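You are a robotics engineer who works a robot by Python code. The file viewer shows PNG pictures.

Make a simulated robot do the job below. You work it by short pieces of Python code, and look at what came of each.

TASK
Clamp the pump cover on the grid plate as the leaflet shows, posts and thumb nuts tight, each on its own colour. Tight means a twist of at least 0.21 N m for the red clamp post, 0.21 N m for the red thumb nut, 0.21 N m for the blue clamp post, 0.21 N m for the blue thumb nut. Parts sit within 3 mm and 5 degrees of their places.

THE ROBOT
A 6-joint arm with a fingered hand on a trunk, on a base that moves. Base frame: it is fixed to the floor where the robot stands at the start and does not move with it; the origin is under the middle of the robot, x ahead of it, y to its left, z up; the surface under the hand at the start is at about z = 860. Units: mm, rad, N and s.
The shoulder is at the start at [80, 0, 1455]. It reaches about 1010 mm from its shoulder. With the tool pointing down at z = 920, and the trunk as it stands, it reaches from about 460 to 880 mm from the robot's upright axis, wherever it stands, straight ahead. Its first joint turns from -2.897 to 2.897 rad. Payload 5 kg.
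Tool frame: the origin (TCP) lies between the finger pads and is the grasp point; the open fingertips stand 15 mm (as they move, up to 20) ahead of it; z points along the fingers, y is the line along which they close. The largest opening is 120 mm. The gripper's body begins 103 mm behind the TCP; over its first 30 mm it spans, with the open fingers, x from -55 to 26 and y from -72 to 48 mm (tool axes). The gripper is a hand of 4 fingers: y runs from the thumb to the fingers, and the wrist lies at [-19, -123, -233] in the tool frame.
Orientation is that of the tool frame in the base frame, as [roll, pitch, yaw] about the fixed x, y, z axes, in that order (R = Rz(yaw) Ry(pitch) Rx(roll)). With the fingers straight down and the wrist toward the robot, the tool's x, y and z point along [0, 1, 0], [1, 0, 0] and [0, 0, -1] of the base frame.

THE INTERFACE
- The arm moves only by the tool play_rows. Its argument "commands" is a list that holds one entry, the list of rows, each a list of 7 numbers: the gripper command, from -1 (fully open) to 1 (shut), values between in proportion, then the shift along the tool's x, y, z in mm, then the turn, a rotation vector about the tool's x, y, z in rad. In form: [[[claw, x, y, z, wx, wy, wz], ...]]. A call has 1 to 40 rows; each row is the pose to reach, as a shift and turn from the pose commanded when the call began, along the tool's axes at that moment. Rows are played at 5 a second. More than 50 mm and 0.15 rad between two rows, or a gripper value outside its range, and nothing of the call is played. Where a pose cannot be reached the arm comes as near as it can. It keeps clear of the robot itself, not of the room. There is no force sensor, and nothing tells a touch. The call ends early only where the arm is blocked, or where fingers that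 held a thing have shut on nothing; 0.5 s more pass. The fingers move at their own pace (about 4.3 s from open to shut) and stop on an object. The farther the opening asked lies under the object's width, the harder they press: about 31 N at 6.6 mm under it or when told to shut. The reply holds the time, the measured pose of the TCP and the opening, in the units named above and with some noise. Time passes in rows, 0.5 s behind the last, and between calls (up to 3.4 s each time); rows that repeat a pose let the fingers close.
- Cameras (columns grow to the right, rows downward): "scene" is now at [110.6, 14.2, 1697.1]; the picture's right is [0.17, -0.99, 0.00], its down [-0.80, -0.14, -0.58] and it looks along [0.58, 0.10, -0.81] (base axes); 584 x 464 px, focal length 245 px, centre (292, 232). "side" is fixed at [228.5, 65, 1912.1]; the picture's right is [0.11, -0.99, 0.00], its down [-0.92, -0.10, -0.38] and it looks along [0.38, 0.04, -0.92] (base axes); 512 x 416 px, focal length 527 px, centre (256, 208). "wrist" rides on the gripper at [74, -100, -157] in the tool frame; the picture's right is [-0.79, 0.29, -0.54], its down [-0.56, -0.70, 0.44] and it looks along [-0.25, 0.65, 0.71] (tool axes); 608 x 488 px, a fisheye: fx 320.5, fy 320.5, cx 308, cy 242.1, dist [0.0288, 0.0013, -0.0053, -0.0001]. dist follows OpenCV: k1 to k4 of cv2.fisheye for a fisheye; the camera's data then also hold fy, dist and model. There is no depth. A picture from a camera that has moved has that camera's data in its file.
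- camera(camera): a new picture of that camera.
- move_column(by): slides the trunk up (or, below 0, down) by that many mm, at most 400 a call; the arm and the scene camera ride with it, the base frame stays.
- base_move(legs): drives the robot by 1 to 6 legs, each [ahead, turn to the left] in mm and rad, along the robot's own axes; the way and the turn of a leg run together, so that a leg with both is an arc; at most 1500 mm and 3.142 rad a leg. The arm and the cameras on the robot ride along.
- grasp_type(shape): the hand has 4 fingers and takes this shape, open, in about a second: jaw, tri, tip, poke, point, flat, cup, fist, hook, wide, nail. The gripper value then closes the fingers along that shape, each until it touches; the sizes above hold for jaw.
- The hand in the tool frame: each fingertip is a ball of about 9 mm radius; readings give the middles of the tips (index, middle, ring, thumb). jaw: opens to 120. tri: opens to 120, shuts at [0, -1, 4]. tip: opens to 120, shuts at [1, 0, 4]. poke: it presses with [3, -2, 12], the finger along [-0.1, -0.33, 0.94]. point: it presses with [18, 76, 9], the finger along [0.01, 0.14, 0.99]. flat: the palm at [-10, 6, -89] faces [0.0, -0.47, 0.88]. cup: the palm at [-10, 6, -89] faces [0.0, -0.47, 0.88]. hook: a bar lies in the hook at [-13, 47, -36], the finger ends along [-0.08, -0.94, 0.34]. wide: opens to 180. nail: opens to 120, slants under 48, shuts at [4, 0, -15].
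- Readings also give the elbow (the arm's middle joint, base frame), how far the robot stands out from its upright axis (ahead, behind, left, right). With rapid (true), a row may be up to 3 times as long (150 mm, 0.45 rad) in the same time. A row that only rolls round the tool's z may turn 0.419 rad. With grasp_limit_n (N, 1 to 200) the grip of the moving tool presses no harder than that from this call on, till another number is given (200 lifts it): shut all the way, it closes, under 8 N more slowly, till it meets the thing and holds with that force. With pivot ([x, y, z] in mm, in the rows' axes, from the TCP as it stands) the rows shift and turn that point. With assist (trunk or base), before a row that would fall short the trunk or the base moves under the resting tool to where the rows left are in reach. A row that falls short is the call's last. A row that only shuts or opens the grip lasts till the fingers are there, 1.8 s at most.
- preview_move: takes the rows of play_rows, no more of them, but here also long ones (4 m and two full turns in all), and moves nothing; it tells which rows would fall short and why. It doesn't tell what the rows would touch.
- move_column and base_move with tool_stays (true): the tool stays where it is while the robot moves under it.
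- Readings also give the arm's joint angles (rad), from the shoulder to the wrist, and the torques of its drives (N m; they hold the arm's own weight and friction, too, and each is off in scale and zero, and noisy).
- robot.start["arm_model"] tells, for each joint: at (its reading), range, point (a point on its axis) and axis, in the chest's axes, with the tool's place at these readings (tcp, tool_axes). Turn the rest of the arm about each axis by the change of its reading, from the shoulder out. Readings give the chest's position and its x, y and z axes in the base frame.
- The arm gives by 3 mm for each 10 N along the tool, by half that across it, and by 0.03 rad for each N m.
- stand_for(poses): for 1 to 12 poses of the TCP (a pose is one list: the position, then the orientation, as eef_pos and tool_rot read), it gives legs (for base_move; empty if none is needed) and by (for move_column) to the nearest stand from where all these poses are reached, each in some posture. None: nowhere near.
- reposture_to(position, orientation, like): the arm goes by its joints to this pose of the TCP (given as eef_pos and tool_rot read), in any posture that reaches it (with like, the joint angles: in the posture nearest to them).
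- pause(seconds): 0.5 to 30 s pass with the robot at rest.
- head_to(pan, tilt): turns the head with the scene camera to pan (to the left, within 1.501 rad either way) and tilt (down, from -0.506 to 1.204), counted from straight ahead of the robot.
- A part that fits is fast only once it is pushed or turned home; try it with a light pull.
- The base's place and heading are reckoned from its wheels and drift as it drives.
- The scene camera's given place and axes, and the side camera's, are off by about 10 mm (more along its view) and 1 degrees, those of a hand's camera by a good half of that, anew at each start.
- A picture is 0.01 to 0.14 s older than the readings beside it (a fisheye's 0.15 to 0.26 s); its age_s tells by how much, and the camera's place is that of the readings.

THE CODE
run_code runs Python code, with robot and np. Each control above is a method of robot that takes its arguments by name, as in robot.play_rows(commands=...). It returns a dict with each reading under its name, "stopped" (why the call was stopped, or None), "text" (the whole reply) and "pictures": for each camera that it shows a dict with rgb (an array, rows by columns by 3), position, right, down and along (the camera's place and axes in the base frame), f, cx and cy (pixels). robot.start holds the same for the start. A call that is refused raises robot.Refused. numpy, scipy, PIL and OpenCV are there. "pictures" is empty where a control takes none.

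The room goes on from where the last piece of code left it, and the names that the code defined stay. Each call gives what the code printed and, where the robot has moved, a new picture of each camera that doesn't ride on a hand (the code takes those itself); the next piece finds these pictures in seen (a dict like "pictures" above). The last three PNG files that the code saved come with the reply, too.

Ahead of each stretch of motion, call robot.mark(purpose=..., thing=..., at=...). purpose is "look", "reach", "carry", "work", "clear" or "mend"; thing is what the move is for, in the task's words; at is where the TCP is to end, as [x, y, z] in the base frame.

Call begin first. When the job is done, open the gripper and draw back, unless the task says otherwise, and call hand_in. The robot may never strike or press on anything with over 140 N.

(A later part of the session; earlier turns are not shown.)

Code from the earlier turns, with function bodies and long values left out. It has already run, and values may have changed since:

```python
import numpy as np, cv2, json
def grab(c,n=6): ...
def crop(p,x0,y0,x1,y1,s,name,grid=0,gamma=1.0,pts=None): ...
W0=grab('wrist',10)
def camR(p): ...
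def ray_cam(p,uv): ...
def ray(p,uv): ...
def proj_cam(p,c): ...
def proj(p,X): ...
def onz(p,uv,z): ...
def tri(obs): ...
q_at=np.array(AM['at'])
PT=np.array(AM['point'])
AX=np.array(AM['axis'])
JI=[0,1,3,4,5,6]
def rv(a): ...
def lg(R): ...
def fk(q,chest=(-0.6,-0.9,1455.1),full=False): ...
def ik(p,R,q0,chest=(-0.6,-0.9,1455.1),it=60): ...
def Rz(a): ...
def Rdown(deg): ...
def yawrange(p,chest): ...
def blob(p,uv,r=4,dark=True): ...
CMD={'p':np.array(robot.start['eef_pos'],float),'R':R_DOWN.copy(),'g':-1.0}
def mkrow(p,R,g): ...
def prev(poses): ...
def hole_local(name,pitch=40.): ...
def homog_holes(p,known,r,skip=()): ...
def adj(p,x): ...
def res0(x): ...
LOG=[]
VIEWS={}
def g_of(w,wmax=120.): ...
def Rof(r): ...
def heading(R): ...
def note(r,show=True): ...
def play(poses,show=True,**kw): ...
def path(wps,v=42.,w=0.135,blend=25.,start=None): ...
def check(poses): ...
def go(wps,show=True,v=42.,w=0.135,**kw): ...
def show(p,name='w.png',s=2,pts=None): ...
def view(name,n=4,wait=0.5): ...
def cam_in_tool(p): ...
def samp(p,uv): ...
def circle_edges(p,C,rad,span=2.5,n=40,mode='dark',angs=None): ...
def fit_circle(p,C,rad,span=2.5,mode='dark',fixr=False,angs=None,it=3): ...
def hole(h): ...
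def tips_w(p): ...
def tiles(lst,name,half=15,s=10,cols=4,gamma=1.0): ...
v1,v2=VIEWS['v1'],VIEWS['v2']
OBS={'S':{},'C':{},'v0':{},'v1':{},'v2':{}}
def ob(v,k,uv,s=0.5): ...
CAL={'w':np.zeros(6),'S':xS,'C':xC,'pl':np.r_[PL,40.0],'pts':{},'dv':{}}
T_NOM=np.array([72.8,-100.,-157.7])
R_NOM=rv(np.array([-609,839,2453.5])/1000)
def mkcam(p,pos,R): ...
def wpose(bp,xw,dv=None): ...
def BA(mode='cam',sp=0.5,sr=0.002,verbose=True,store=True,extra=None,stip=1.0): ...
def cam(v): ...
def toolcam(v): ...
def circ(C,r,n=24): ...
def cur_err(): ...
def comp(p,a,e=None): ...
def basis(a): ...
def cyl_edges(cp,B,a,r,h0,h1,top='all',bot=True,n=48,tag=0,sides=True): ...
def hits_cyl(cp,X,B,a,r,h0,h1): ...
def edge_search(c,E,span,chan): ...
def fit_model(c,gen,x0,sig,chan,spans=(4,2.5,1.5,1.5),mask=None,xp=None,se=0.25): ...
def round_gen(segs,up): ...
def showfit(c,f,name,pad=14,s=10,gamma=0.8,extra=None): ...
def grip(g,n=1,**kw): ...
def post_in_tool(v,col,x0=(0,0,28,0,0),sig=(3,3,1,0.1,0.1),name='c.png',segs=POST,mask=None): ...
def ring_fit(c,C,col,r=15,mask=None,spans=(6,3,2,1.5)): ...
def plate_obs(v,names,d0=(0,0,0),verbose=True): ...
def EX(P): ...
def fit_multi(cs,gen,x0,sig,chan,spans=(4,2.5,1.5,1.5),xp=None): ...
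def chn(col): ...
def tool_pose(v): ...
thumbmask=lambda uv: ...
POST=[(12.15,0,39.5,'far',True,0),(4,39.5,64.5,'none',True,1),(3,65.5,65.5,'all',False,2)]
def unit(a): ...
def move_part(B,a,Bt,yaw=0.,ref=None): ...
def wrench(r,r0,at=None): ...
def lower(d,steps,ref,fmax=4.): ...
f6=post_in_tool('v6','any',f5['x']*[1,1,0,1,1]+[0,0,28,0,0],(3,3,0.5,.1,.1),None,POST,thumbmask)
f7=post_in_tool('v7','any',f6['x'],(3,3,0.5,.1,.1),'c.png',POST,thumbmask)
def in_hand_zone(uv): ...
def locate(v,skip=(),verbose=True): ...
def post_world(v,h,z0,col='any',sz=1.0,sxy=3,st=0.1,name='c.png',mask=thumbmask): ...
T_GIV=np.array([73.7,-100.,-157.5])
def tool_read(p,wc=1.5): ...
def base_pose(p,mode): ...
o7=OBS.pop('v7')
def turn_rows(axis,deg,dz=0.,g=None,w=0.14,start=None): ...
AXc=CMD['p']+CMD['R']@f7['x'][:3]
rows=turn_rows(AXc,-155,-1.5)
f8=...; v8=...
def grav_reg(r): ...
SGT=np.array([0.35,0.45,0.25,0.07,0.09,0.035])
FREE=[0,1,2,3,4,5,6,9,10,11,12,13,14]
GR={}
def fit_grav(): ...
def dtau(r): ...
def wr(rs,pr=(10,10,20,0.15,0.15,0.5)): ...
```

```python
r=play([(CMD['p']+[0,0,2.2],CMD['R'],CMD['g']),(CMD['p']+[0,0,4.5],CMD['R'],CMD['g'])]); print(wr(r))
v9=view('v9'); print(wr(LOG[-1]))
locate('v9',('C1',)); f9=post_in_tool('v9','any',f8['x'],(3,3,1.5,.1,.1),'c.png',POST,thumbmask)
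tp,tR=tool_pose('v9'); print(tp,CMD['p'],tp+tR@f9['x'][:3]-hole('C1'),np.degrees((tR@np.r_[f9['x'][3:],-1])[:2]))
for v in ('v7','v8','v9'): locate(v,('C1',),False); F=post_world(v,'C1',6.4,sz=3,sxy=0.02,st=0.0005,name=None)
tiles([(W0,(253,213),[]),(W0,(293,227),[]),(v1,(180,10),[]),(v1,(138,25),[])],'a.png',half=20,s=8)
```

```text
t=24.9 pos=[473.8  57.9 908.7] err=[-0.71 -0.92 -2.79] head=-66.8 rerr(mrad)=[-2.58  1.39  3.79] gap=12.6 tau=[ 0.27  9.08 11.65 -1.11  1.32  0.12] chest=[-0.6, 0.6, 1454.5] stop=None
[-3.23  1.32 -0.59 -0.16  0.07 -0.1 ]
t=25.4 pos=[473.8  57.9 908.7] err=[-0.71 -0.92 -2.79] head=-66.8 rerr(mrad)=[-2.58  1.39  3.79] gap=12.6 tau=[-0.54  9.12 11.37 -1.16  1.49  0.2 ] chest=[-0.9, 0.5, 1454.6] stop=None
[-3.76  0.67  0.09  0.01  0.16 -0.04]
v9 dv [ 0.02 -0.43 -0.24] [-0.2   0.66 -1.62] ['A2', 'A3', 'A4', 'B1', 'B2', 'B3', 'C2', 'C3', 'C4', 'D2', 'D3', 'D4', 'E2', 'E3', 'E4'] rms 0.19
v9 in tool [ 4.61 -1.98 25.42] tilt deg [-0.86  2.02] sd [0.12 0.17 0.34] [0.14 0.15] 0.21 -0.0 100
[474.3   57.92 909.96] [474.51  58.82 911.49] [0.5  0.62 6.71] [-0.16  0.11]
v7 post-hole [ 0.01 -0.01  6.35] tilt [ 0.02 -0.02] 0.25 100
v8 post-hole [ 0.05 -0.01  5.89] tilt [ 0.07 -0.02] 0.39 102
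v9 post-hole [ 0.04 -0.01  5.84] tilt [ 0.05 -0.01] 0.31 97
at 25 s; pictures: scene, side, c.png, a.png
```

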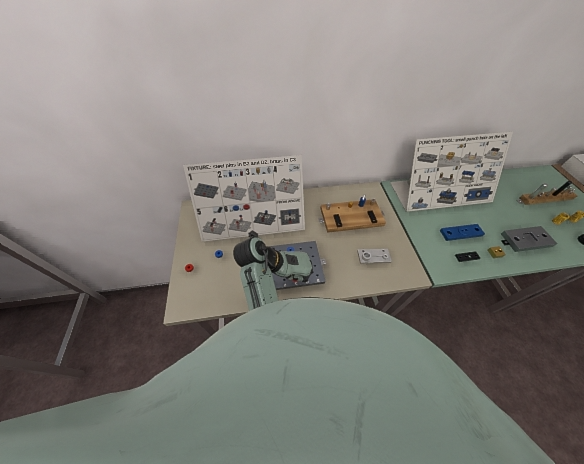

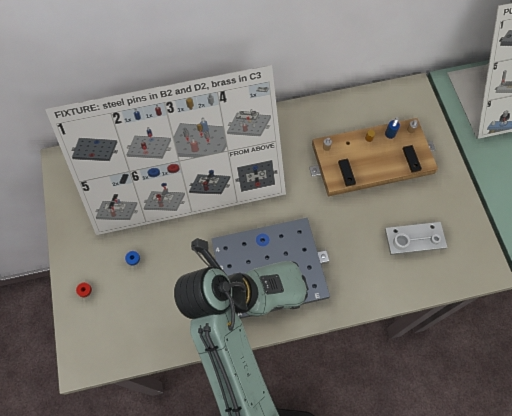

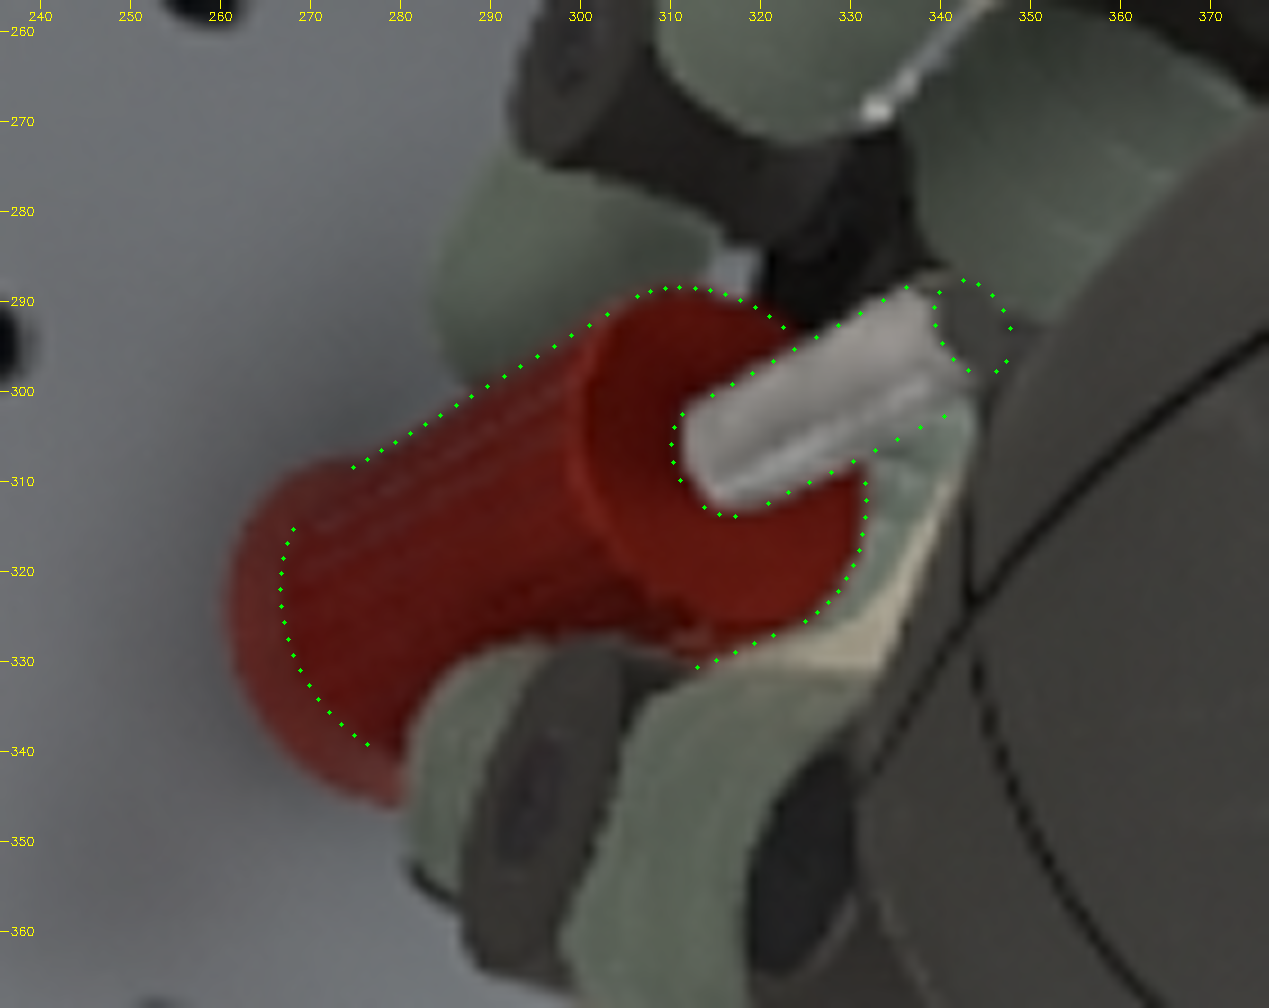

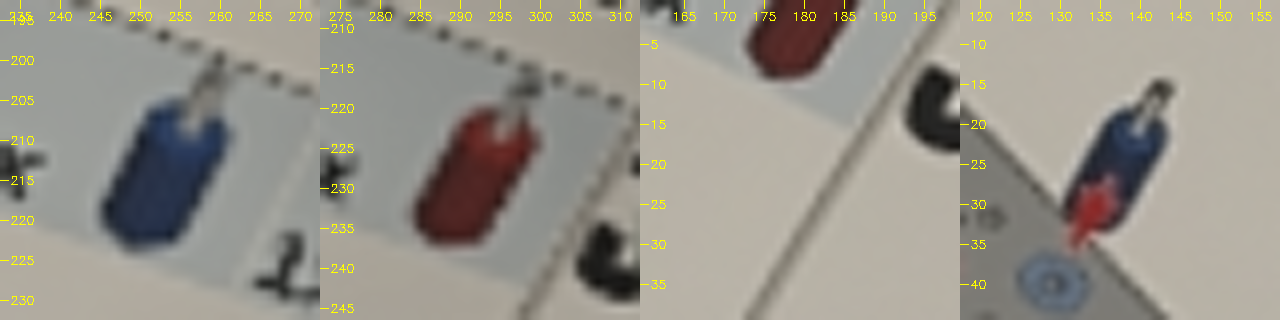

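```python
r=play([(CMD['p']+[0,0,3],CMD['R'],CMD['g'])]); print(wr(r))
v10=view('v10'); print(wr(LOG[-1]))
locate('v10',('C1',)); f10=post_in_tool('v10','any',f9['x'],(3,3,1.5,.1,.1),'c.png',POST,thumbmask)
tp,tR=tool_pose('v10'); print(tp,CMD['p'],tp+tR@f10['x'][:3]-hole('C1'),np.degrees((tR@np.r_[f10['x'][3:],-1])[:2]))
F=post_world('v10','C1',6.4,sz=3,sxy=0.02,st=0.0005,name=None)
```

```text
t=26.0 pos=[473.4  58.9 909.9] err=[-1.11  0.08 -4.59] head=-66.8 rerr(mrad)=[-2.97  2.31  3.79] gap=12.4 tau=[-0.81 11.29 14.12 -1.91  1.57  0.28] chest=[-0.2, 0.6, 1454.4] stop=None
[-2.41  0.08 -7.85 -0.04  0.22 -0.05]
t=26.5 pos=[473.3  58.8 910. ] err=[-1.21 -0.02 -4.49] head=-66.9 rerr(mrad)=[-0.88 -0.05  1.78] gap=12.4 tau=[-0.59 10.98 14.35 -1.8   1.89  0.29] chest=[-0.4, 0.5, 1454.5] stop=None
[-3.19  0.27 -7.23 -0.14  0.29 -0.16]
v10 dv [ 0.08 -0.83 -1.82] [-0.35  1.15 -0.64] ['A2', 'A3', 'A4', 'B1', 'B2', 'B3', 'B4', 'C2', 'C3', 'C4', 'D2', 'D3', 'D4', 'E2', 'E3', 'E4'] rms 0.16
v10 in tool [ 4.66 -2.09 25.75] tilt deg [-0.71  1.7 ] sd [0.12 0.19 0.35] [0.13 0.15] 0.18 0.0 95
[474.24  57.77 910.29] [474.51  58.82 914.49] [0.43 0.59 6.7 ] [-0.1   0.44]
v10 post-hole [ 0.03 -0.    5.67] tilt [ 0.03 -0.01] 0.29 95
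at 27 s; pictures: scene, side, c.png
```

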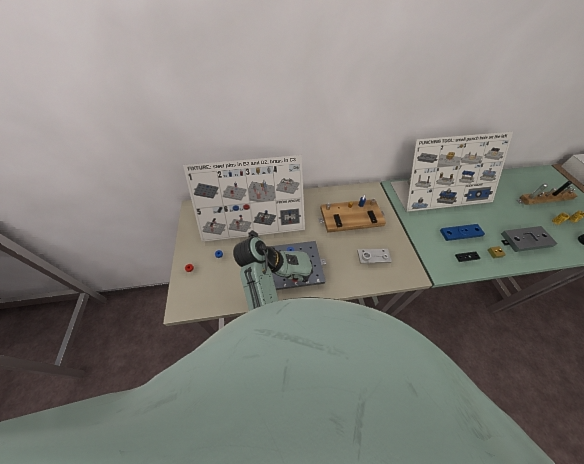

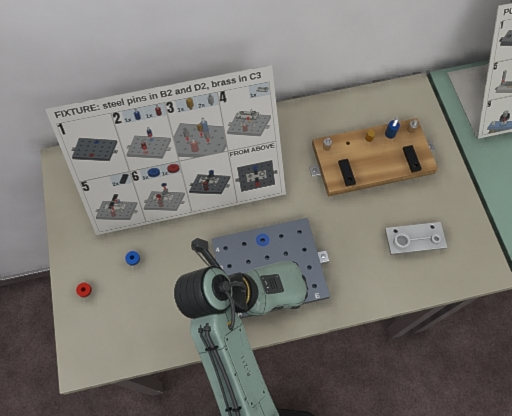

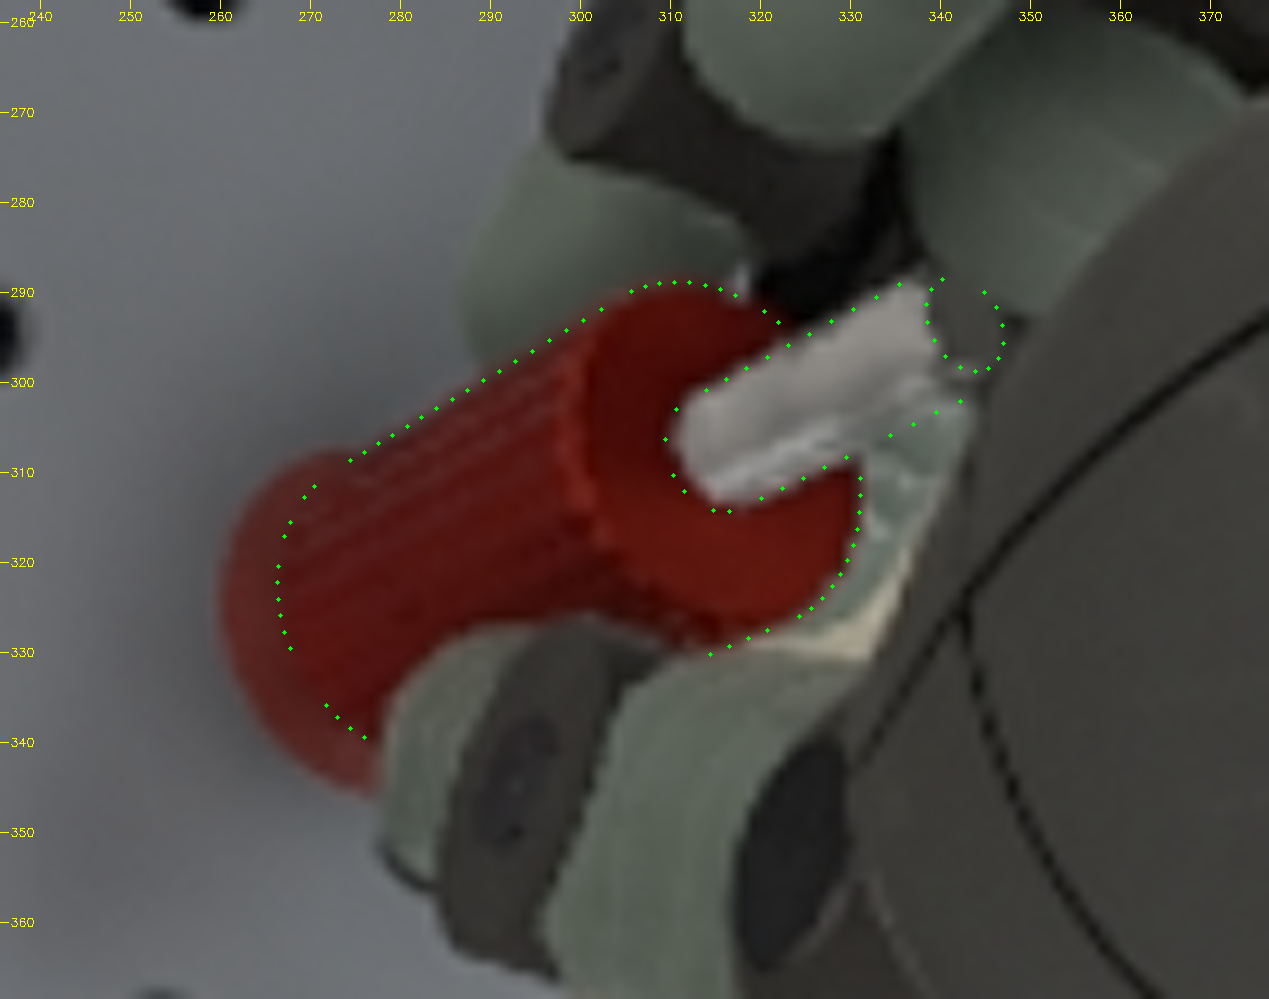

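```python
for cz in (1455,1500,1520,1540,1555):
    print(cz,[(n,(yawrange(p,(-0.6,-0.9,cz)) or [None])[0]) for n,p in [('C1',(477,60,908)),('C4',(591,98,908)),('C1n',(477,60,948)),('C4n',(591,98,948))]])
for p in [(477,60,908),(591,98,908)]:
    ch=(-0.6,-0.9,1555); q0=yawrange(p,ch)[1]
    for sg in (1,-1):
        q=q0.copy()
        for a in range(0,260*sg,5*sg):
            q,ok=ik(np.array(p,float),Rdown(a),q,ch)
            if a%20==0 or not ok: print(a,ok,q[JI],fk(q,ch,True)[3][2])
            if not ok: break
```

```text
1455 [('C1', [-76, 94]), ('C4', [-89, 121]), ('C1n', [-66, 84]), ('C4n', [-74, 106])]
1500 [('C1', [-86, 109]), ('C4', [-104, 176]), ('C1n', [-76, 94]), ('C4n', [-89, 121])]
1520 [('C1', [-91, 114]), ('C4', [-154, 181]), ('C1n', [-81, 104]), ('C4n', [-94, 136])]
1540 [('C1', [-96, 124]), ('C4', [-149, 156]), ('C1n', [-86, 109]), ('C4n', [-104, 176])]
1555 [('C1', [-101, 129]), ('C4', [-139, 146]), ('C1n', [-91, 114]), ('C4n', [-119, 181])]
0 True [-0.15 -0.25  1.91 -0.11 -1.02  0.18] [  16.    -10.59 1151.24]
20 True [-0.   -0.23  1.88  0.24 -1.05 -0.4 ] [  26.18   -1.13 1149.66]
40 True [ 0.1  -0.15  1.82  0.48 -1.22 -0.86] [  55.15    1.52 1146.91]
60 True [ 0.16 -0.06  1.73  0.6  -1.43 -1.22] [  94.44   -3.36 1146.47]
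80 True [ 0.16  0.05  1.61  0.65 -1.63 -1.51] [ 137.16  -10.27 1150.4 ]
100 True [ 0.13  0.15  1.48  0.63 -1.8  -1.78] [ 178.68  -13.85 1158.64]
120 True [ 0.07  0.25  1.36  0.56 -1.94 -2.05] [ 215.37  -11.22 1169.61]
135 False [ 0.02  0.3   1.27  0.48 -2.01 -2.27] [ 237.72   -4.88 1178.12]
0 True [-0.15 -0.25  1.91 -0.11 -1.02  0.18] [  16.    -10.59 1151.24]
-20 True [-0.3  -0.23  1.88 -0.41 -1.15  0.72] [  28.02  -16.79 1149.73]
-40 True [-0.41 -0.16  1.82 -0.58 -1.38  1.13] [  56.15  -10.97 1146.97]
-60 True [-0.46 -0.06  1.73 -0.64 -1.61  1.46] [  92.06    5.28 1146.44]
-80 True [-0.46  0.05  1.61 -0.64 -1.81  1.75] [ 130.72   24.69 1150.25]
-100 True [-0.43  0.15  1.48 -0.57 -1.98  2.04] [ 169.3   40.7 1158.4]
-105 False [-0.42  0.17  1.45 -0.54 -2.01  2.12] [ 178.63   43.65 1160.96]
0 True [-0.2   0.04  1.62 -0.14 -1.03  0.24] [ 133.08    9.99 1149.89]
20 True [-0.1   0.06  1.6   0.18 -1.03 -0.3 ] [ 141.79    5.   1151.03]
40 True [-0.01  0.12  1.52  0.43 -1.15 -0.76] [ 167.6     0.05 1155.83]
60 True [ 0.04  0.22  1.39  0.58 -1.32 -1.15] [ 205.45   -5.64 1166.15]
80 True [ 0.05  0.34  1.22  0.64 -1.49 -1.48] [ 249.79   -9.51 1183.5 ]
100 True [ 0.03  0.47  1.02  0.63 -1.63 -1.79] [ 296.34   -8.35 1208.59]
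120 True [-0.    0.6   0.78  0.56 -1.72 -2.1 ] [ 342.5    -0.   1242.12]
140 True [-0.06  0.77  0.46  0.43 -1.72 -2.43] [ 390.22   16.52 1290.04]
150 False [-0.09  0.85  0.32  0.35 -1.71 -2.58] [ 408.29   27.47 1313.87]
0 True [-0.2   0.04  1.62 -0.14 -1.03  0.24] [ 133.08    9.99 1149.89]
-20 True [-0.31  0.07  1.58 -0.41 -1.15  0.73] [ 142.77   18.99 1151.64]
-40 True [-0.38  0.14  1.5  -0.58 -1.34  1.13] [ 167.43   34.47 1157.37]
-60 True [-0.42  0.24  1.36 -0.64 -1.54  1.47] [ 202.03   54.4  1168.99]
-80 True [-0.43  0.36  1.19 -0.63 -1.7   1.79] [ 242.68   74.09 1187.84]
-100 True [-0.41  0.49  0.98 -0.54 -1.82  2.11] [ 286.86   89.2  1214.52]
-120 True [-0.37  0.63  0.73 -0.41 -1.87  2.45] [ 333.24   97.18 1249.99]
-140 True [-0.31  0.82  0.36 -0.23 -1.79  2.78] [ 387.7    99.22 1305.97]
-145 False [-0.3   0.85  0.31 -0.19 -1.78  2.85] [ 394.93   96.29 1313.99]
at 27 s; pictures: none, as the robot has not moved
```

```python
print(prev([((477.3,59.9,808),a) for a in list(range(-60,126,12))+[124,126]]))
print(prev([((477.3,59.9,808),a) for a in list(range(-70,-101,-5))]))
pn=CMD['p']-[0,0,4]
r=play([(pn,CMD['R'],1.0),(pn,CMD['R'],g_of(42))]); print(r['fingertips']); FREE.append(len(LOG)-1)
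r=note(robot.move_column(by=100,tool_stays=True)); print(r['text']); FREE.append(len(LOG)-1)
v11=view('v11'); FREE.append(len(LOG)-1)
locate('v11',('C1',)); F=post_world('v11','C1',6,sz=3,sxy=0.02,st=0.0005,mask=None)
```

```text
would fall short: row 16, 17, 18 (row 16: joint 5 at its end (1 is at the shoulder); short by 2.0 mm and 2.356 rad; another posture of the arm reaches the last pose; with assist the robot looks for a place from which the rows are in reach)
fingertips at the last pose, as now bent (base frame): [[460.0, 67.0, 802.0], [481.0, 74.0, 803.0], [507.0, 75.0, 885.0], [487.0, 42.0, 804.0]]
every row is in reach
fingertips at the last pose, as now bent (base frame): [[484.0, 42.0, 802.0], [464.0, 53.0, 803.0], [445.0, 70.0, 885.0], [482.0, 79.0, 804.0]]
t=28.3 pos=[475.1  57.9 909.3] err=[ 0.59 -0.92 -1.19] head=-66.8 rerr(mrad)=[-1.01 -2.29  3.79] gap=44.5 tau=[-0.75  7.06 10.25 -0.79  0.6  -0.01] chest=[-0.5, 0.6, 1454.6] stop=None
[[12.2, 30.2, 3.5], [-9.8, 31.5, 4.2], [-33.7, -8.1, -66.0], [0.0, -31.2, 2.9]]
t=30.3 pos=[474.3  57.7 908.3] err=[-0.21 -1.12 -2.19] head=-66.8 rerr(mrad)=[-1.01 -2.29  3.79] gap=44.5 tau=[-0.69  6.29 11.01 -0.93  0.2  -0.04] chest=[-1.3, 0.7, 1555.1] stop=None
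t: 30.3
eef_pos: [474.3, 57.7, 908.3]
tool_rot: [3.103, 0.009, 0.405]
finger_gap: 44.5
shape: tri
fingertips: [[12.2, 30.2, 3.5], [-9.8, 31.5, 4.2], [-33.7, -8.1, -66.0], [0.0, -31.2, 2.9]]
joint angles: [-0.485, -0.026, 0.0, 1.684, -0.688, -1.698, 1.574]
joint torques: [-0.69, 6.29, 0.71, 11.01, -0.93, 0.2, -0.04]
elbow: [102.7, 13.1, 1143.4]
trunk travel left (down, up): [-834.0, 6.0]
robot x, y, heading: [3.5, -1.6, -0.001]
stands out: [523.0, 296.0, 338.0, 338.0]
chest position: [-1.3, 0.7, 1555.1]
chest axes: [[1.0, 0.0, 0.0], [0.0, 1.0, 0.0], [0.0, 0.0, 1.0]]
head pan, tilt: [0.173, 0.946]
t=30.9 pos=[474.3  57.6 908.7] err=[-0.21 -1.22 -1.79] head=-66.8 rerr(mrad)=[-1.01 -2.29  3.79] gap=44.5 tau=[-0.45  6.7  11.12 -0.86  0.32 -0.08] chest=[-1.3, 0.7, 1555.0] stop=None
v11 dv [ 0.75 -0.34 -0.25] [-0.16 -0.55 -0.23] ['A1', 'A2', 'A3', 'A4', 'B1', 'B2', 'B3', 'B4', 'C2', 'C3', 'C4', 'D2', 'D3', 'D4', 'E2', 'E4'] rms 0.19
v11 post-hole [ 0.05 -0.01  5.58] tilt [ 0.07 -0.01] 0.31 115
at 31 s; pictures: scene, side, c.png
```

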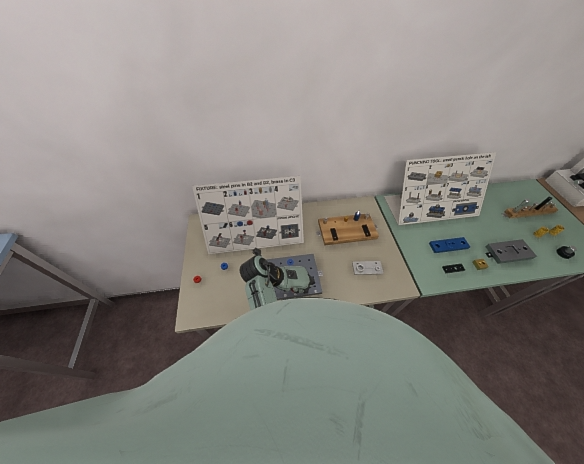

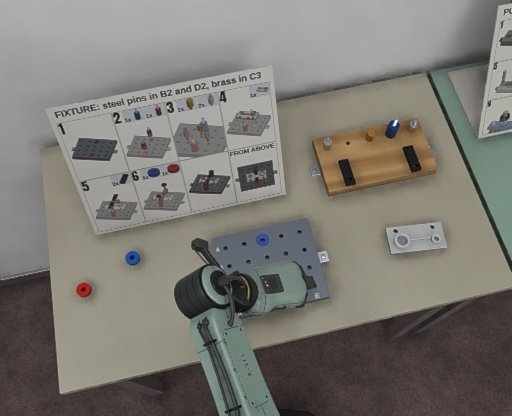

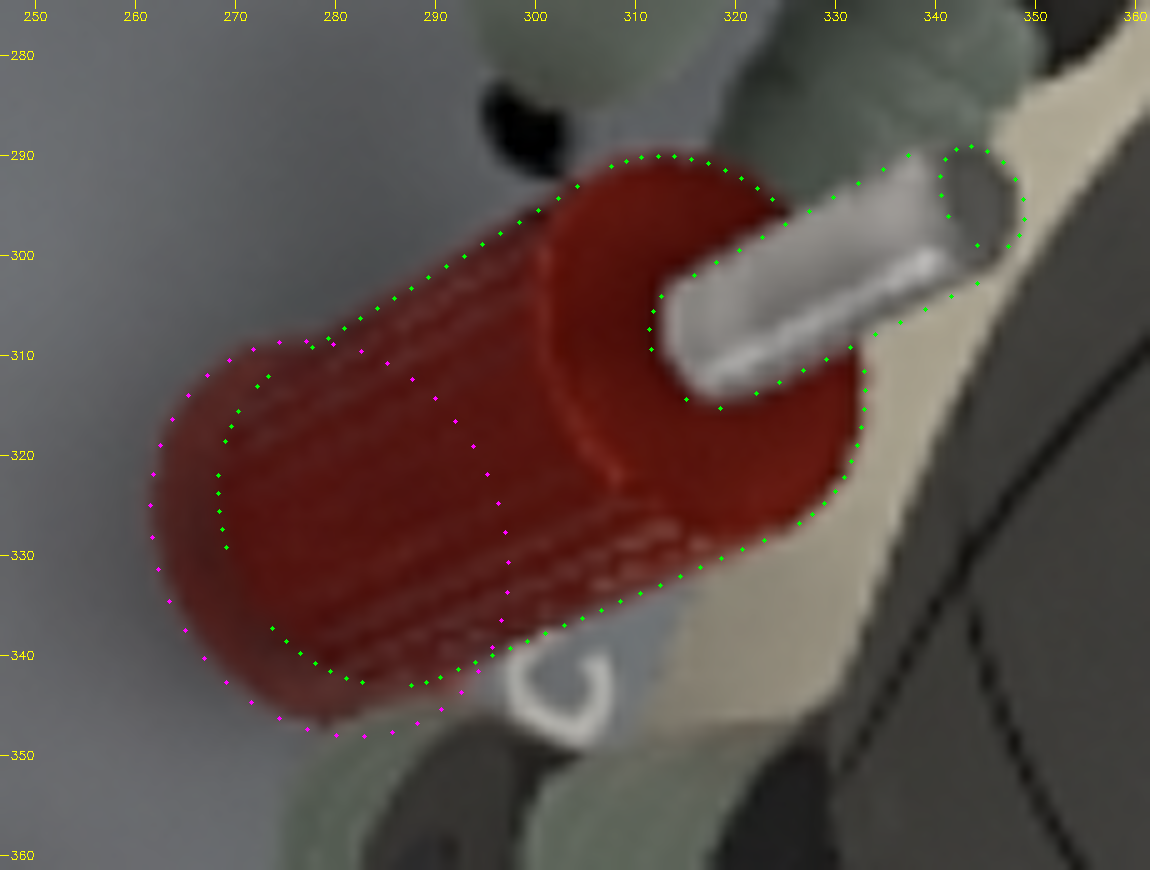

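```python
def mkrows(poses):
    out=[]; last=np.zeros(3)
    for q in poses:
        r=mkrow(*q); w=np.array(r[4:]); n=np.linalg.norm(w)
        if n>1e-6:
            c=[w+k*2*np.pi*w/n for k in (-1,0,1)]; w=min(c,key=lambda z:np.linalg.norm(z-last))
        last=w; out.append([round(float(x),6) for x in r[:4]+list(w)])
    return out
def play(poses,show=True,**kw):
    r=None
    for i in range(0,len(poses),40):
        ch=poses[i:i+40]
        r=robot.play_rows(commands=[mkrows(ch)],**kw)
        CMD['p'],CMD['R'],CMD['g']=np.array(ch[-1][0],float),ch[-1][1].copy(),ch[-1][2]
        note(r,show)
        if r['stopped'] or 'short' in r['text'] or 'blocked' in r['text']:
            print('!!',r['text']); raise RuntimeError('move ended early')
    return r
def check(poses):
    t=robot.preview_move(commands=[mkrows(poses if len(poses)<=40 else poses[1::2][:39]+poses[-1:])])['text']
    if not t.startswith('every row'): print('PREVIEW',t); return False
    return True
for k,uv in {'rackNL':(202,79.3),'rackNLb':(195.3,95),'rackFL':(119.7,18),'rackNR':(293,43),'sh1':(222,52.3),'sh2':(276.5,36),'cvh1':(315.2,116.8),'cvh2':(335.8,103.6),'plFR':(197.7,130.9),'s1FR':(196.8,30)}.items(): ob('v8',k,uv,0.5)
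SAVED={v:OBS.pop(v) for v in ('v7','v9','v10')}
v8['r']=dict(v8['r']); v8['r']['cmd_p']=v8['r']['cmd_p']+[0,0,3]
D=BA('mix',extra=EX,sp=0.6); P=CAL['pts']; fit_grav()
C1=hole('C1'); print(C1)
pz=np.r_[C1[:2],909.0]
rows=path([(pz,-55,None)],w=0.12)
rows=[(CMD['p']+(pz-CMD['p'])*s,rv(s*lg(Rdown(-57)@CMD['R'].T))@CMD['R'],CMD['g']) for s in (0.33,1.0)]
def roll_rows(p,a0,a1,g,dz=0.,w=18.,ease_in=True):
    L=abs(a1-a0)/w; ta=min(2.,L); n=int(np.ceil(L+ta)); out=[]
    for k in range(1,n+1):
        u=k/n*(L+ta); s=(u*u/(2*ta) if u<ta else (L-(L+ta-u)**2/(2*ta) if u>L else u-ta/2))/L
        out.append((np.array(p,float)+[0,0,dz*s],Rdown(a0+(a1-a0)*s),g))
    return out if ease_in else out[1:]
rows+=roll_rows(pz,-57,122,CMD['g'],ease_in=False)
assert check(rows)
r=play(rows); FREE.append(len(LOG)-1)
v12=view('v12'); FREE.append(len(LOG)-1)
locate('v12',('C1',)); F=post_world('v12','C1',6,sz=3,sxy=0.02,st=0.0005,mask=None); f=post_in_tool('v12','any',(0,0,26,0,0),(3,3,0.5,.1,.1),None,POST)
```

```text
mix cost 47.6 w [ 1.23 -8.5  -3.24] [-10.05  -5.66  -3.74] sd [0.41 0.4  0.51] [1.4  1.52 1.35] plate [534.03  79.23 877.83] 18.49 39.98 sd [0.29 0.28 0.59]
   v0 [ 0.2  -0.08  0.01] [-0.42 -0.63 -0.44] rms 0.23
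   v1 [-0.34  0.28  1.14] [0.75 1.39 1.08] rms 0.2
   v2 [-0.2   0.03 -0.38] [ 0.62  0.49 -0.85] rms 0.17
   v3 [0.16 0.08 0.13] [-0.48  0.01  0.33] rms 0.15
   v5 [-0.23  0.1  -0.58] [-0.34 -0.64 -0.28] rms 0.14
   v6 [-0.2  -0.12  0.1 ] [-0.77 -0.74  0.41] rms 0.14
   v8 [ 0.27 -0.14  0.05] [-1.21 -0.95 -0.13] rms 0.21
   v11 [ 0.39 -0.15 -0.3 ] [ 0.06 -0.2  -0.01] rms 0.19
   tips [ 0.11 -0.24  1.06 -0.73  1.92 -0.09  0.54  0.47  0.51  1.47  1.03  0.84 -0.99  0.39  0.04  0.25  0.06 -1.24 -0.81  0.55  0.98  0.52]
   cvh1 [ 641.28 -181.27  869.93] [0.74 1.16 1.16]
   cvh2 [ 658.16 -259.71  869.93] [0.86 1.35 1.16]
   rackNL [712.04 -35.07 883.1 ] [0.42 0.41 0.81]
   rackNR [ 792.32 -272.86  883.08] [1.02 1.21 0.83]
   rackNLb [712.09 -35.06 861.27] [0.45 0.45 0.91]
   sh1 [742.54 -77.23 894.48] [0.46 0.48 0.97]
   sh2 [ 790.26 -219.15  894.45] [0.86 1.1  0.98]
   bnut [527.46 366.41 874.41] [0.78 0.84 1.21]
   rnut [451.15 453.01 874.41] [0.87 0.97 1.21]
   rackFL [840.65   8.23 883.15] [0.66 0.5  0.82]
   bolt [772.75  -1.98 862.73] [0.56 0.44 1.51]
   plFR [650.67   7.93 877.82] [0.41 0.39 0.59]
   rpost.tip [838.12 -71.71 948.78] [1.24 0.61 1.61]
   rpost.top [838.12 -71.71 924.07] [1.25 0.62 1.93]
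   pin1.top [822.55 -24.49 907.44] [0.89 0.44 1.56]
   pin2.top [ 885.9  -214.67  907.45] [1.33 1.36 1.55]
   s1FR [793.18 -71.51 893.5 ] [0.63 0.53 1.12]
   bpost.tip [ 868.39 -166.15  950.36] [1.67 1.5  1.63]
   plNR [483.07 -47.44 879.66] [2.9  0.72 7.92]
   bolt2 [571.06 -31.58 866.94] [0.69 0.47 1.25]
   plNL [417.7  148.5  880.04] [0.56 1.07 1.56]
grav rms [0.33 0.49 0.19 0.05 0.08 0.03] 16
[477.13  60.2  877.83]
t=34.4 pos=[477.4  58.1 906.3] err=[ 0.27 -2.1  -2.7 ] head=121.9 rerr(mrad)=[ 4.64 -0.64 -0.91] gap=44.5 tau=[-0.63 11.87  9.6   1.29 -0.61  0.01] chest=[-1.4, 0.7, 1555.0] stop=None
t=35.0 pos=[477.3  58.  906.2] err=[ 0.17 -2.2  -2.8 ] head=121.9 rerr(mrad)=[ 2.2   1.37 -1.91] gap=44.5 tau=[-0.83 11.53 10.04  1.31 -0.49 -0.04] chest=[-1.3, 0.7, 1555.0] stop=None
v12 dv [ 0.26  0.28 -0.03] [ 0.13  0.04 -1.14] ['C4', 'D1', 'D2', 'D3', 'D4', 'E1', 'E2'] rms 0.07
v12 post-hole [ 0.03 -0.    5.76] tilt [ 0.04 -0.01] 0.23 98
v12 in tool [ 2.73 -3.18 26.53] tilt deg [-4.13  4.6 ] sd [0.13 0.14 0.34] [0.15 0.19] 0.25 0.04 83
at 35 s; pictures: scene, side, c.png
```

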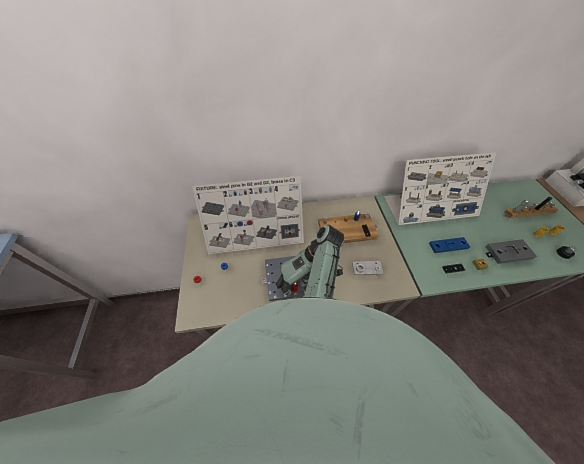

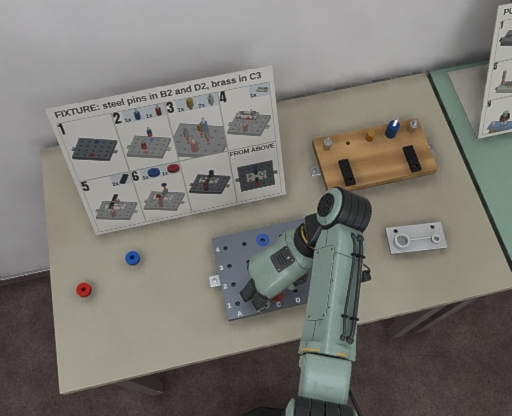

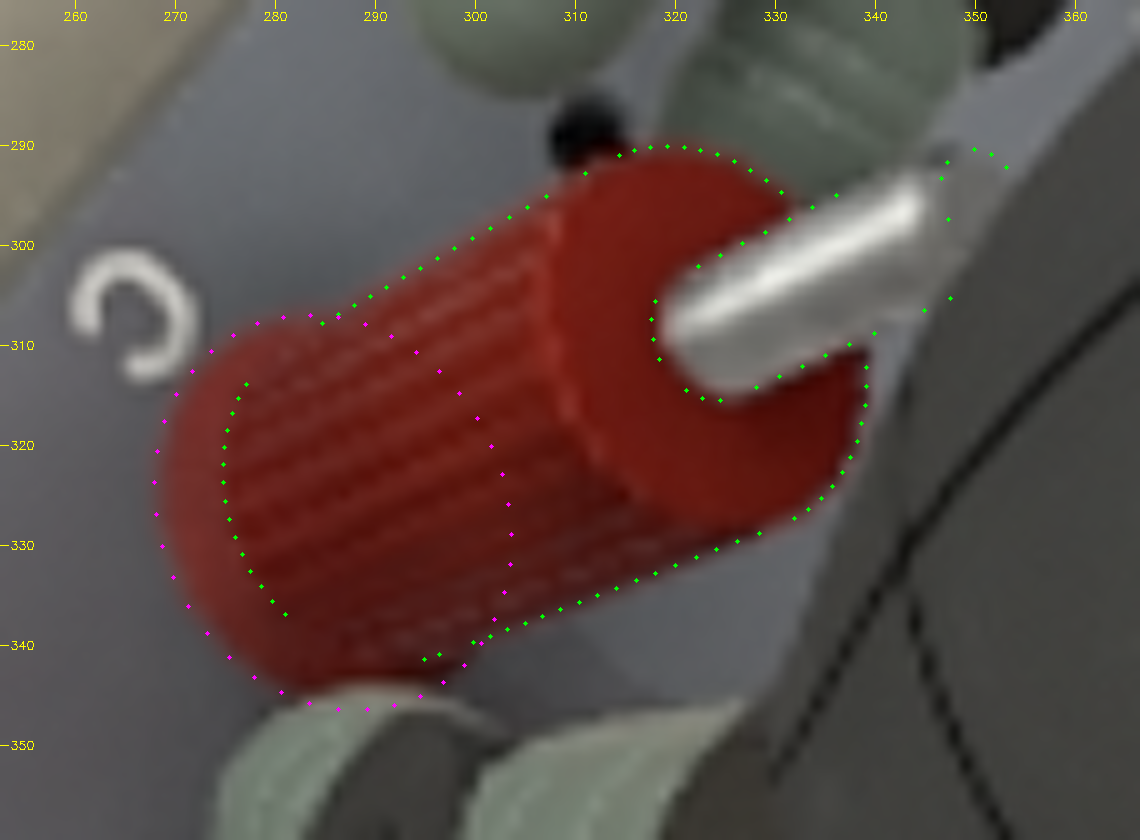

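```python
fit_grav()
def stroke(p,a0,a1,dz,lim=20,w=13):
    rows=roll_rows(p,a0,a1,1.0,dz,w)
    assert check(rows)
    r=play([(CMD['p'],CMD['R'],1.0)]+rows,grasp_limit_n=lim); print('   wrench',wr(r),r['fingertips']); return r
r=stroke(CMD['p'],122,-97,-0.8)
v13=view('v13',wait=0)
locate('v13',('C1',)); F=post_world('v13','C1',5,sz=3,sxy=0.02,st=0.0005)
```

```text
grav rms [0.31 0.48 0.19 0.06 0.07 0.03] 18
t=41.3 pos=[478.4  60.3 905.8] err=[ 1.27  0.1  -2.4 ] head=-97.0 rerr(mrad)=[ 0.22 -3.05 -0.83] gap=17.1 tau=[ 0.49  9.58 10.6  -1.42 -0.9   0.04] chest=[0.6, 0.4, 1554.3] stop=None
   wrench [ 0.87  2.32 -3.   -0.06 -0.05  0.09] [[12.2, 14.5, 3.4], [-12.1, 16.4, 4.0], [-34.8, -5.3, -78.3], [-1.9, -18.9, 2.9]]
v13 dv [1.4  0.93 0.85] [ 0.4  -0.25 22.37] ['B3', 'C2', 'C3', 'C4', 'D2', 'D3'] rms 0.19
v13 post-hole [ 0.02 -0.02  6.43] tilt [ 0.02 -0.02] 0.35 65
at 41 s; pictures: scene, side, c.png
```

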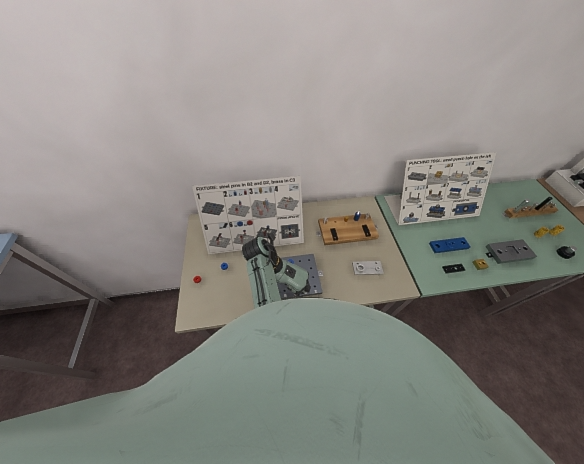

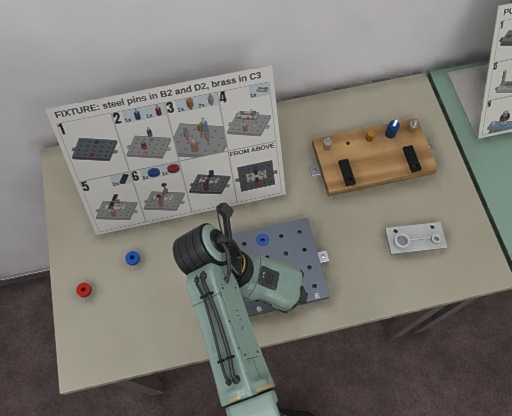

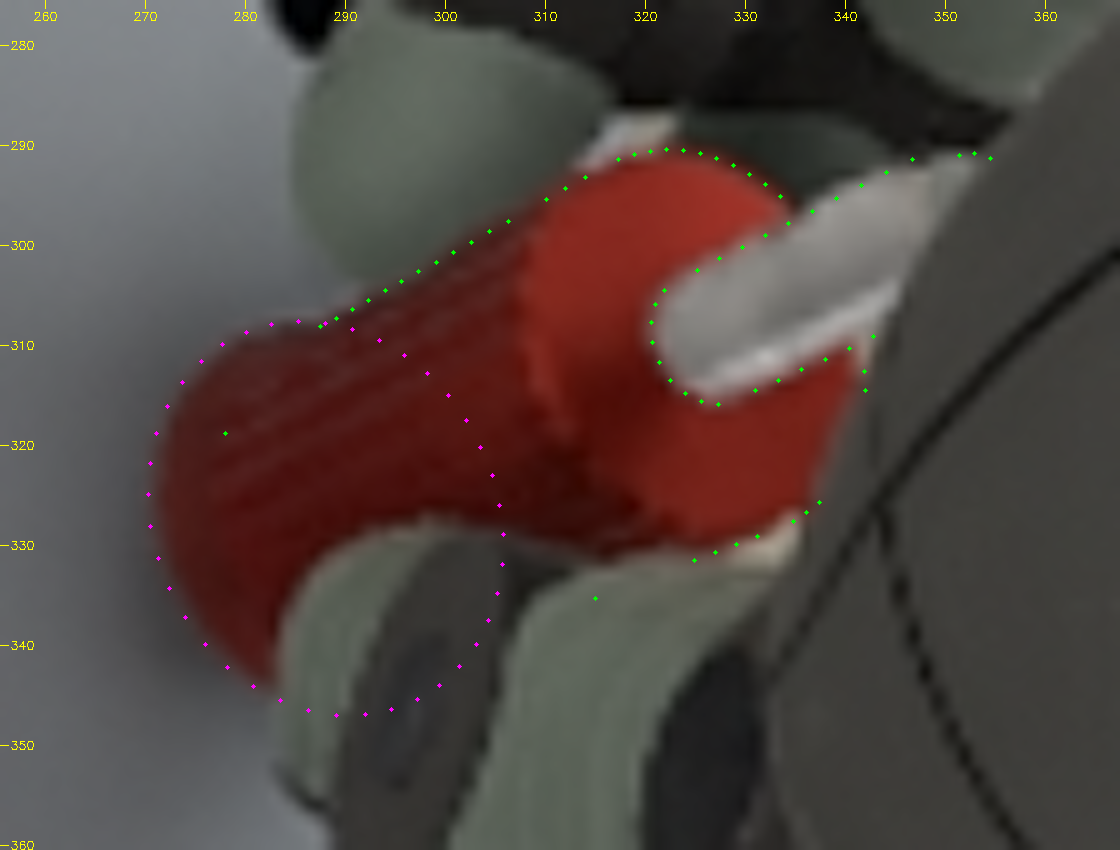

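```python
r=grip(g_of(40)); FREE.append(len(LOG)-1); print('   wrench',wr(r),dtau(LOG[-2])-dtau(r))
OBS.pop('v13')
v14=view('v14',wait=0)
locate('v14',('C1',)); F=post_world('v14','C1',5,sz=3,sxy=0.02,st=0.0005,mask=lambda uv:uv[:,0]+0.55*(uv[:,1]-300)<348)
```

```text
t=42.9 pos=[475.3  59.7 906.9] err=[-1.83 -0.5  -1.3 ] head=-97.0 rerr(mrad)=[ 2.45 -1.31 -0.83] gap=39.1 tau=[-0.49  9.71 10.24 -0.7  -0.27 -0.08] chest=[1.1, 1.2, 1554.0] stop=None
   wrench [-0.29  0.01 -0.06 -0.05 -0.05 -0.02] [ 0.98 -0.17  0.36 -0.72 -0.63  0.12]
v14 dv [ 1.03 -0.48 -0.67] [-0.5  -1.14 -0.67] ['A1', 'A2', 'A3', 'A4', 'B2', 'B3', 'B4', 'C2', 'C3', 'C4', 'D2', 'D3', 'D4', 'E1', 'E2', 'E3', 'E4'] rms 0.21
v14 post-hole [ 0.02 -0.01  4.92] tilt [ 0.02 -0.02] 0.44 99
at 43 s; pictures: scene, side, c.png
```

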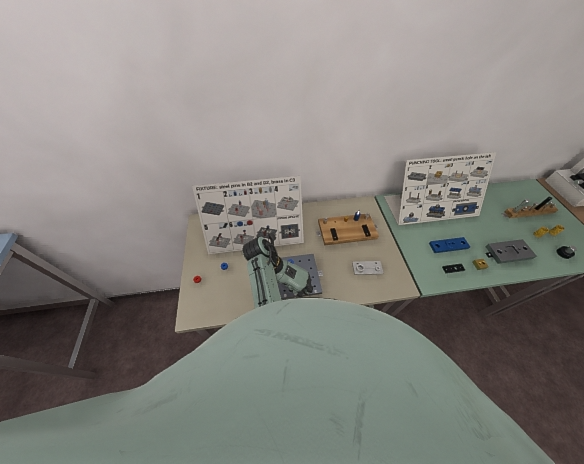

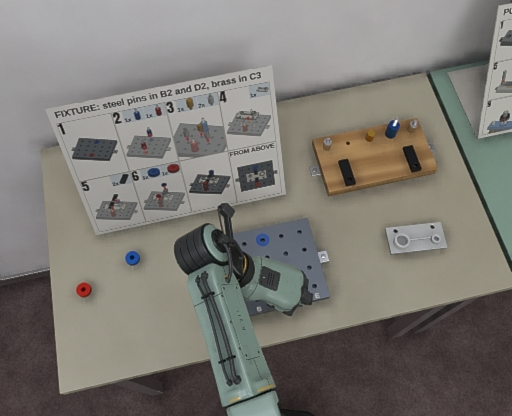

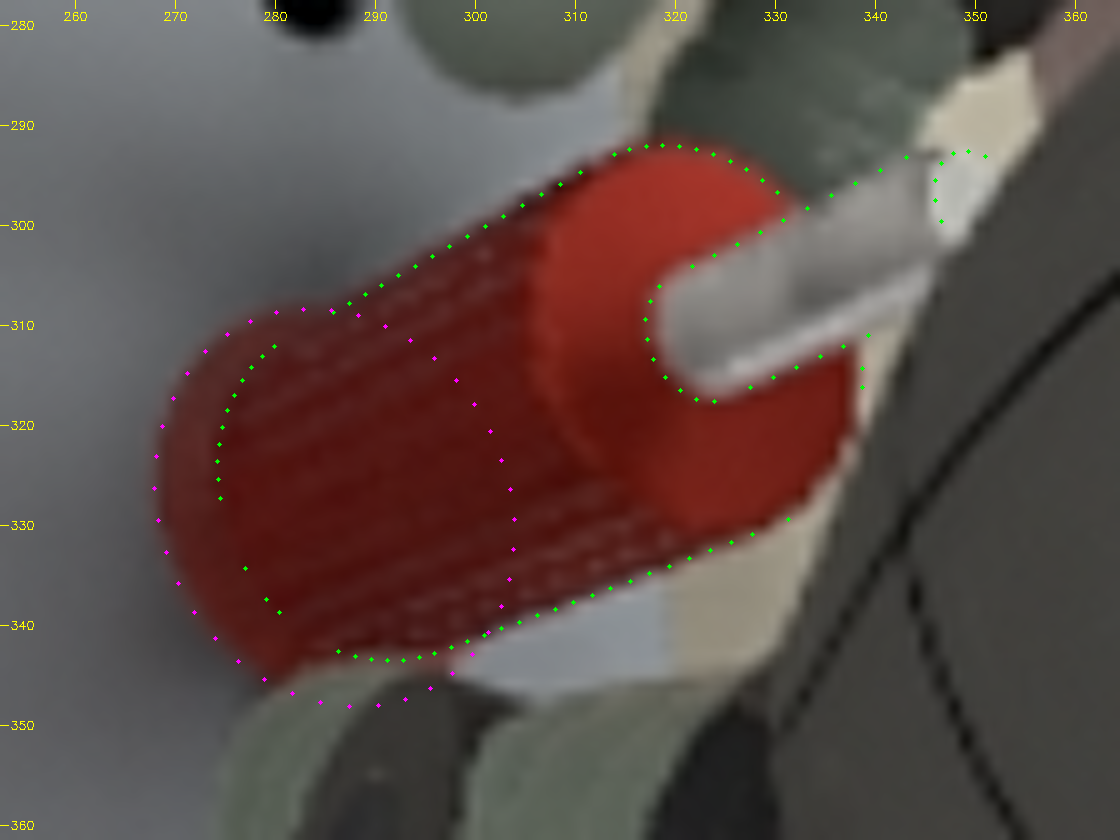

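```python
palm=lambda uv:uv[:,0]+0.55*(uv[:,1]-300)<348
def cycle(h,p,a0,a1,z0,tag,lim=20,skip=(),gopen=40):
    a=heading(CMD['R']); a=a-360 if a>a0+1 else a
    back=roll_rows(CMD['p'],a,a0,CMD['g'],p[2]-CMD['p'][2])
    back=[(np.r_[CMD['p'][:2]+(np.array(p[:2])-CMD['p'][:2])*(i+1)/len(back),q[0][2]],q[1],q[2]) for i,q in enumerate(back)]
    assert check(back); play(back,False); FREE.append(len(LOG)-1)
    r=stroke(p,a0,a1,-1.25*(a0-a1)/360,lim); w=wr(r)
    if w[5]>0.2: return w,None
    r2=grip(g_of(gopen),show=False); FREE.append(len(LOG)-1)
    v=view(tag,wait=0); locate(tag,(h,)+tuple(skip),False); F=post_world(tag,h,z0,sz=3,sxy=0.02,st=0.0005,mask=palm); SAVED[tag]=OBS.pop(tag)
    return w,F['x'][2]-hole(h)[2]
z=4.92
for k in range(5):
    w,z2=cycle('C1',np.r_[C1[:2],908.5],122,-97,z-0.76,f'r{k}')
    if z2 is None or z-z2<0.3: break
    z=z2
```

```text
t=52.6 pos=[475.9  60.7 907. ] err=[-1.23  0.5  -0.74] head=-96.8 rerr(mrad)=[  3.36 -10.48   4.2 ] gap=15.8 tau=[ 2.94  9.56 10.18 -1.91 -0.27  0.18] chest=[-0.7, 1.6, 1554.3] stop=None
   wrench [-2.77  6.    0.13 -0.24 -0.19  0.17] [[12.1, 14.8, 3.7], [-10.4, 15.5, 4.8], [-33.2, -4.6, -78.3], [0.2, -19.6, 3.4]]
r0 post-hole [ 0.03 -0.03  3.87] tilt [ 0.03 -0.03] 0.3 108
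t=63.6 pos=[477.8  59.2 908. ] err=[ 0.67 -1.    0.26] head=-97.0 rerr(mrad)=[ -7.38 -14.21   0.13] gap=14.1 tau=[ 1.66  9.6  10.68 -1.73 -0.35  0.14] chest=[-0.7, 0.4, 1554.1] stop=None
   wrench [-1.57  4.16 -1.32 -0.16 -0.06  0.09] [[10.8, 13.4, 4.9], [-11.9, 14.7, 4.3], [-32.9, -5.4, -77.5], [-0.8, -19.0, 2.6]]
r1 post-hole [ 0.01 -0.01  3.2 ] tilt [ 0.01 -0.  ] 0.29 107
t=74.7 pos=[478.6  60.6 906.8] err=[ 1.47  0.4  -0.94] head=-97.1 rerr(mrad)=[-2.32 -5.76 -1.83] gap=13.6 tau=[ 0.15  8.6   9.78 -0.87 -1.06 -0.05] chest=[0.9, 0.3, 1552.9] stop=None
   wrench [ 1.86  1.35 -0.99 -0.06 -0.09  0.12] [[11.9, 13.6, 5.4], [-10.6, 13.8, 3.9], [-32.9, -5.4, -77.5], [-0.1, -19.6, 3.1]]
r2 post-hole [ 0.02 -0.02  2.55] tilt [ 0.03 -0.03] 0.32 111
t=86.6 pos=[477.5  60.5 907.6] err=[ 0.37  0.3  -0.14] head=-96.8 rerr(mrad)=[-3.66 -8.62  3.16] gap=16.5 tau=[ 2.57  9.43 10.39 -2.04 -0.15  0.24] chest=[-0.8, 0.2, 1554.9] stop=None
   wrench [-2.88  5.92  0.   -0.18 -0.08  0.14] [[12.1, 14.1, 3.8], [-12.6, 15.3, 4.6], [-33.1, -4.7, -77.0], [-0.5, -19.0, 3.7]]
r3 post-hole [0.01 0.   1.68] tilt [-0.  0.] 0.27 107
t=97.9 pos=[479.2  59.5 905.5] err=[ 2.07 -0.7  -2.24] head=-96.7 rerr(mrad)=[-7.74 -9.14  5.14] gap=14.0 tau=[ 0.36  7.91 10.14 -0.95 -1.49  0.03] chest=[-0.5, 0.1, 1554.7] stop=None
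   wrench [ 3.41  1.66 -2.48 -0.12 -0.03  0.23] [[11.8, 11.6, 3.7], [-10.9, 17.0, 5.0], [-34.5, -5.0, -78.5], [-7.2, -19.2, 3.3]]
at 98 s; pictures: scene, side, c.png
```

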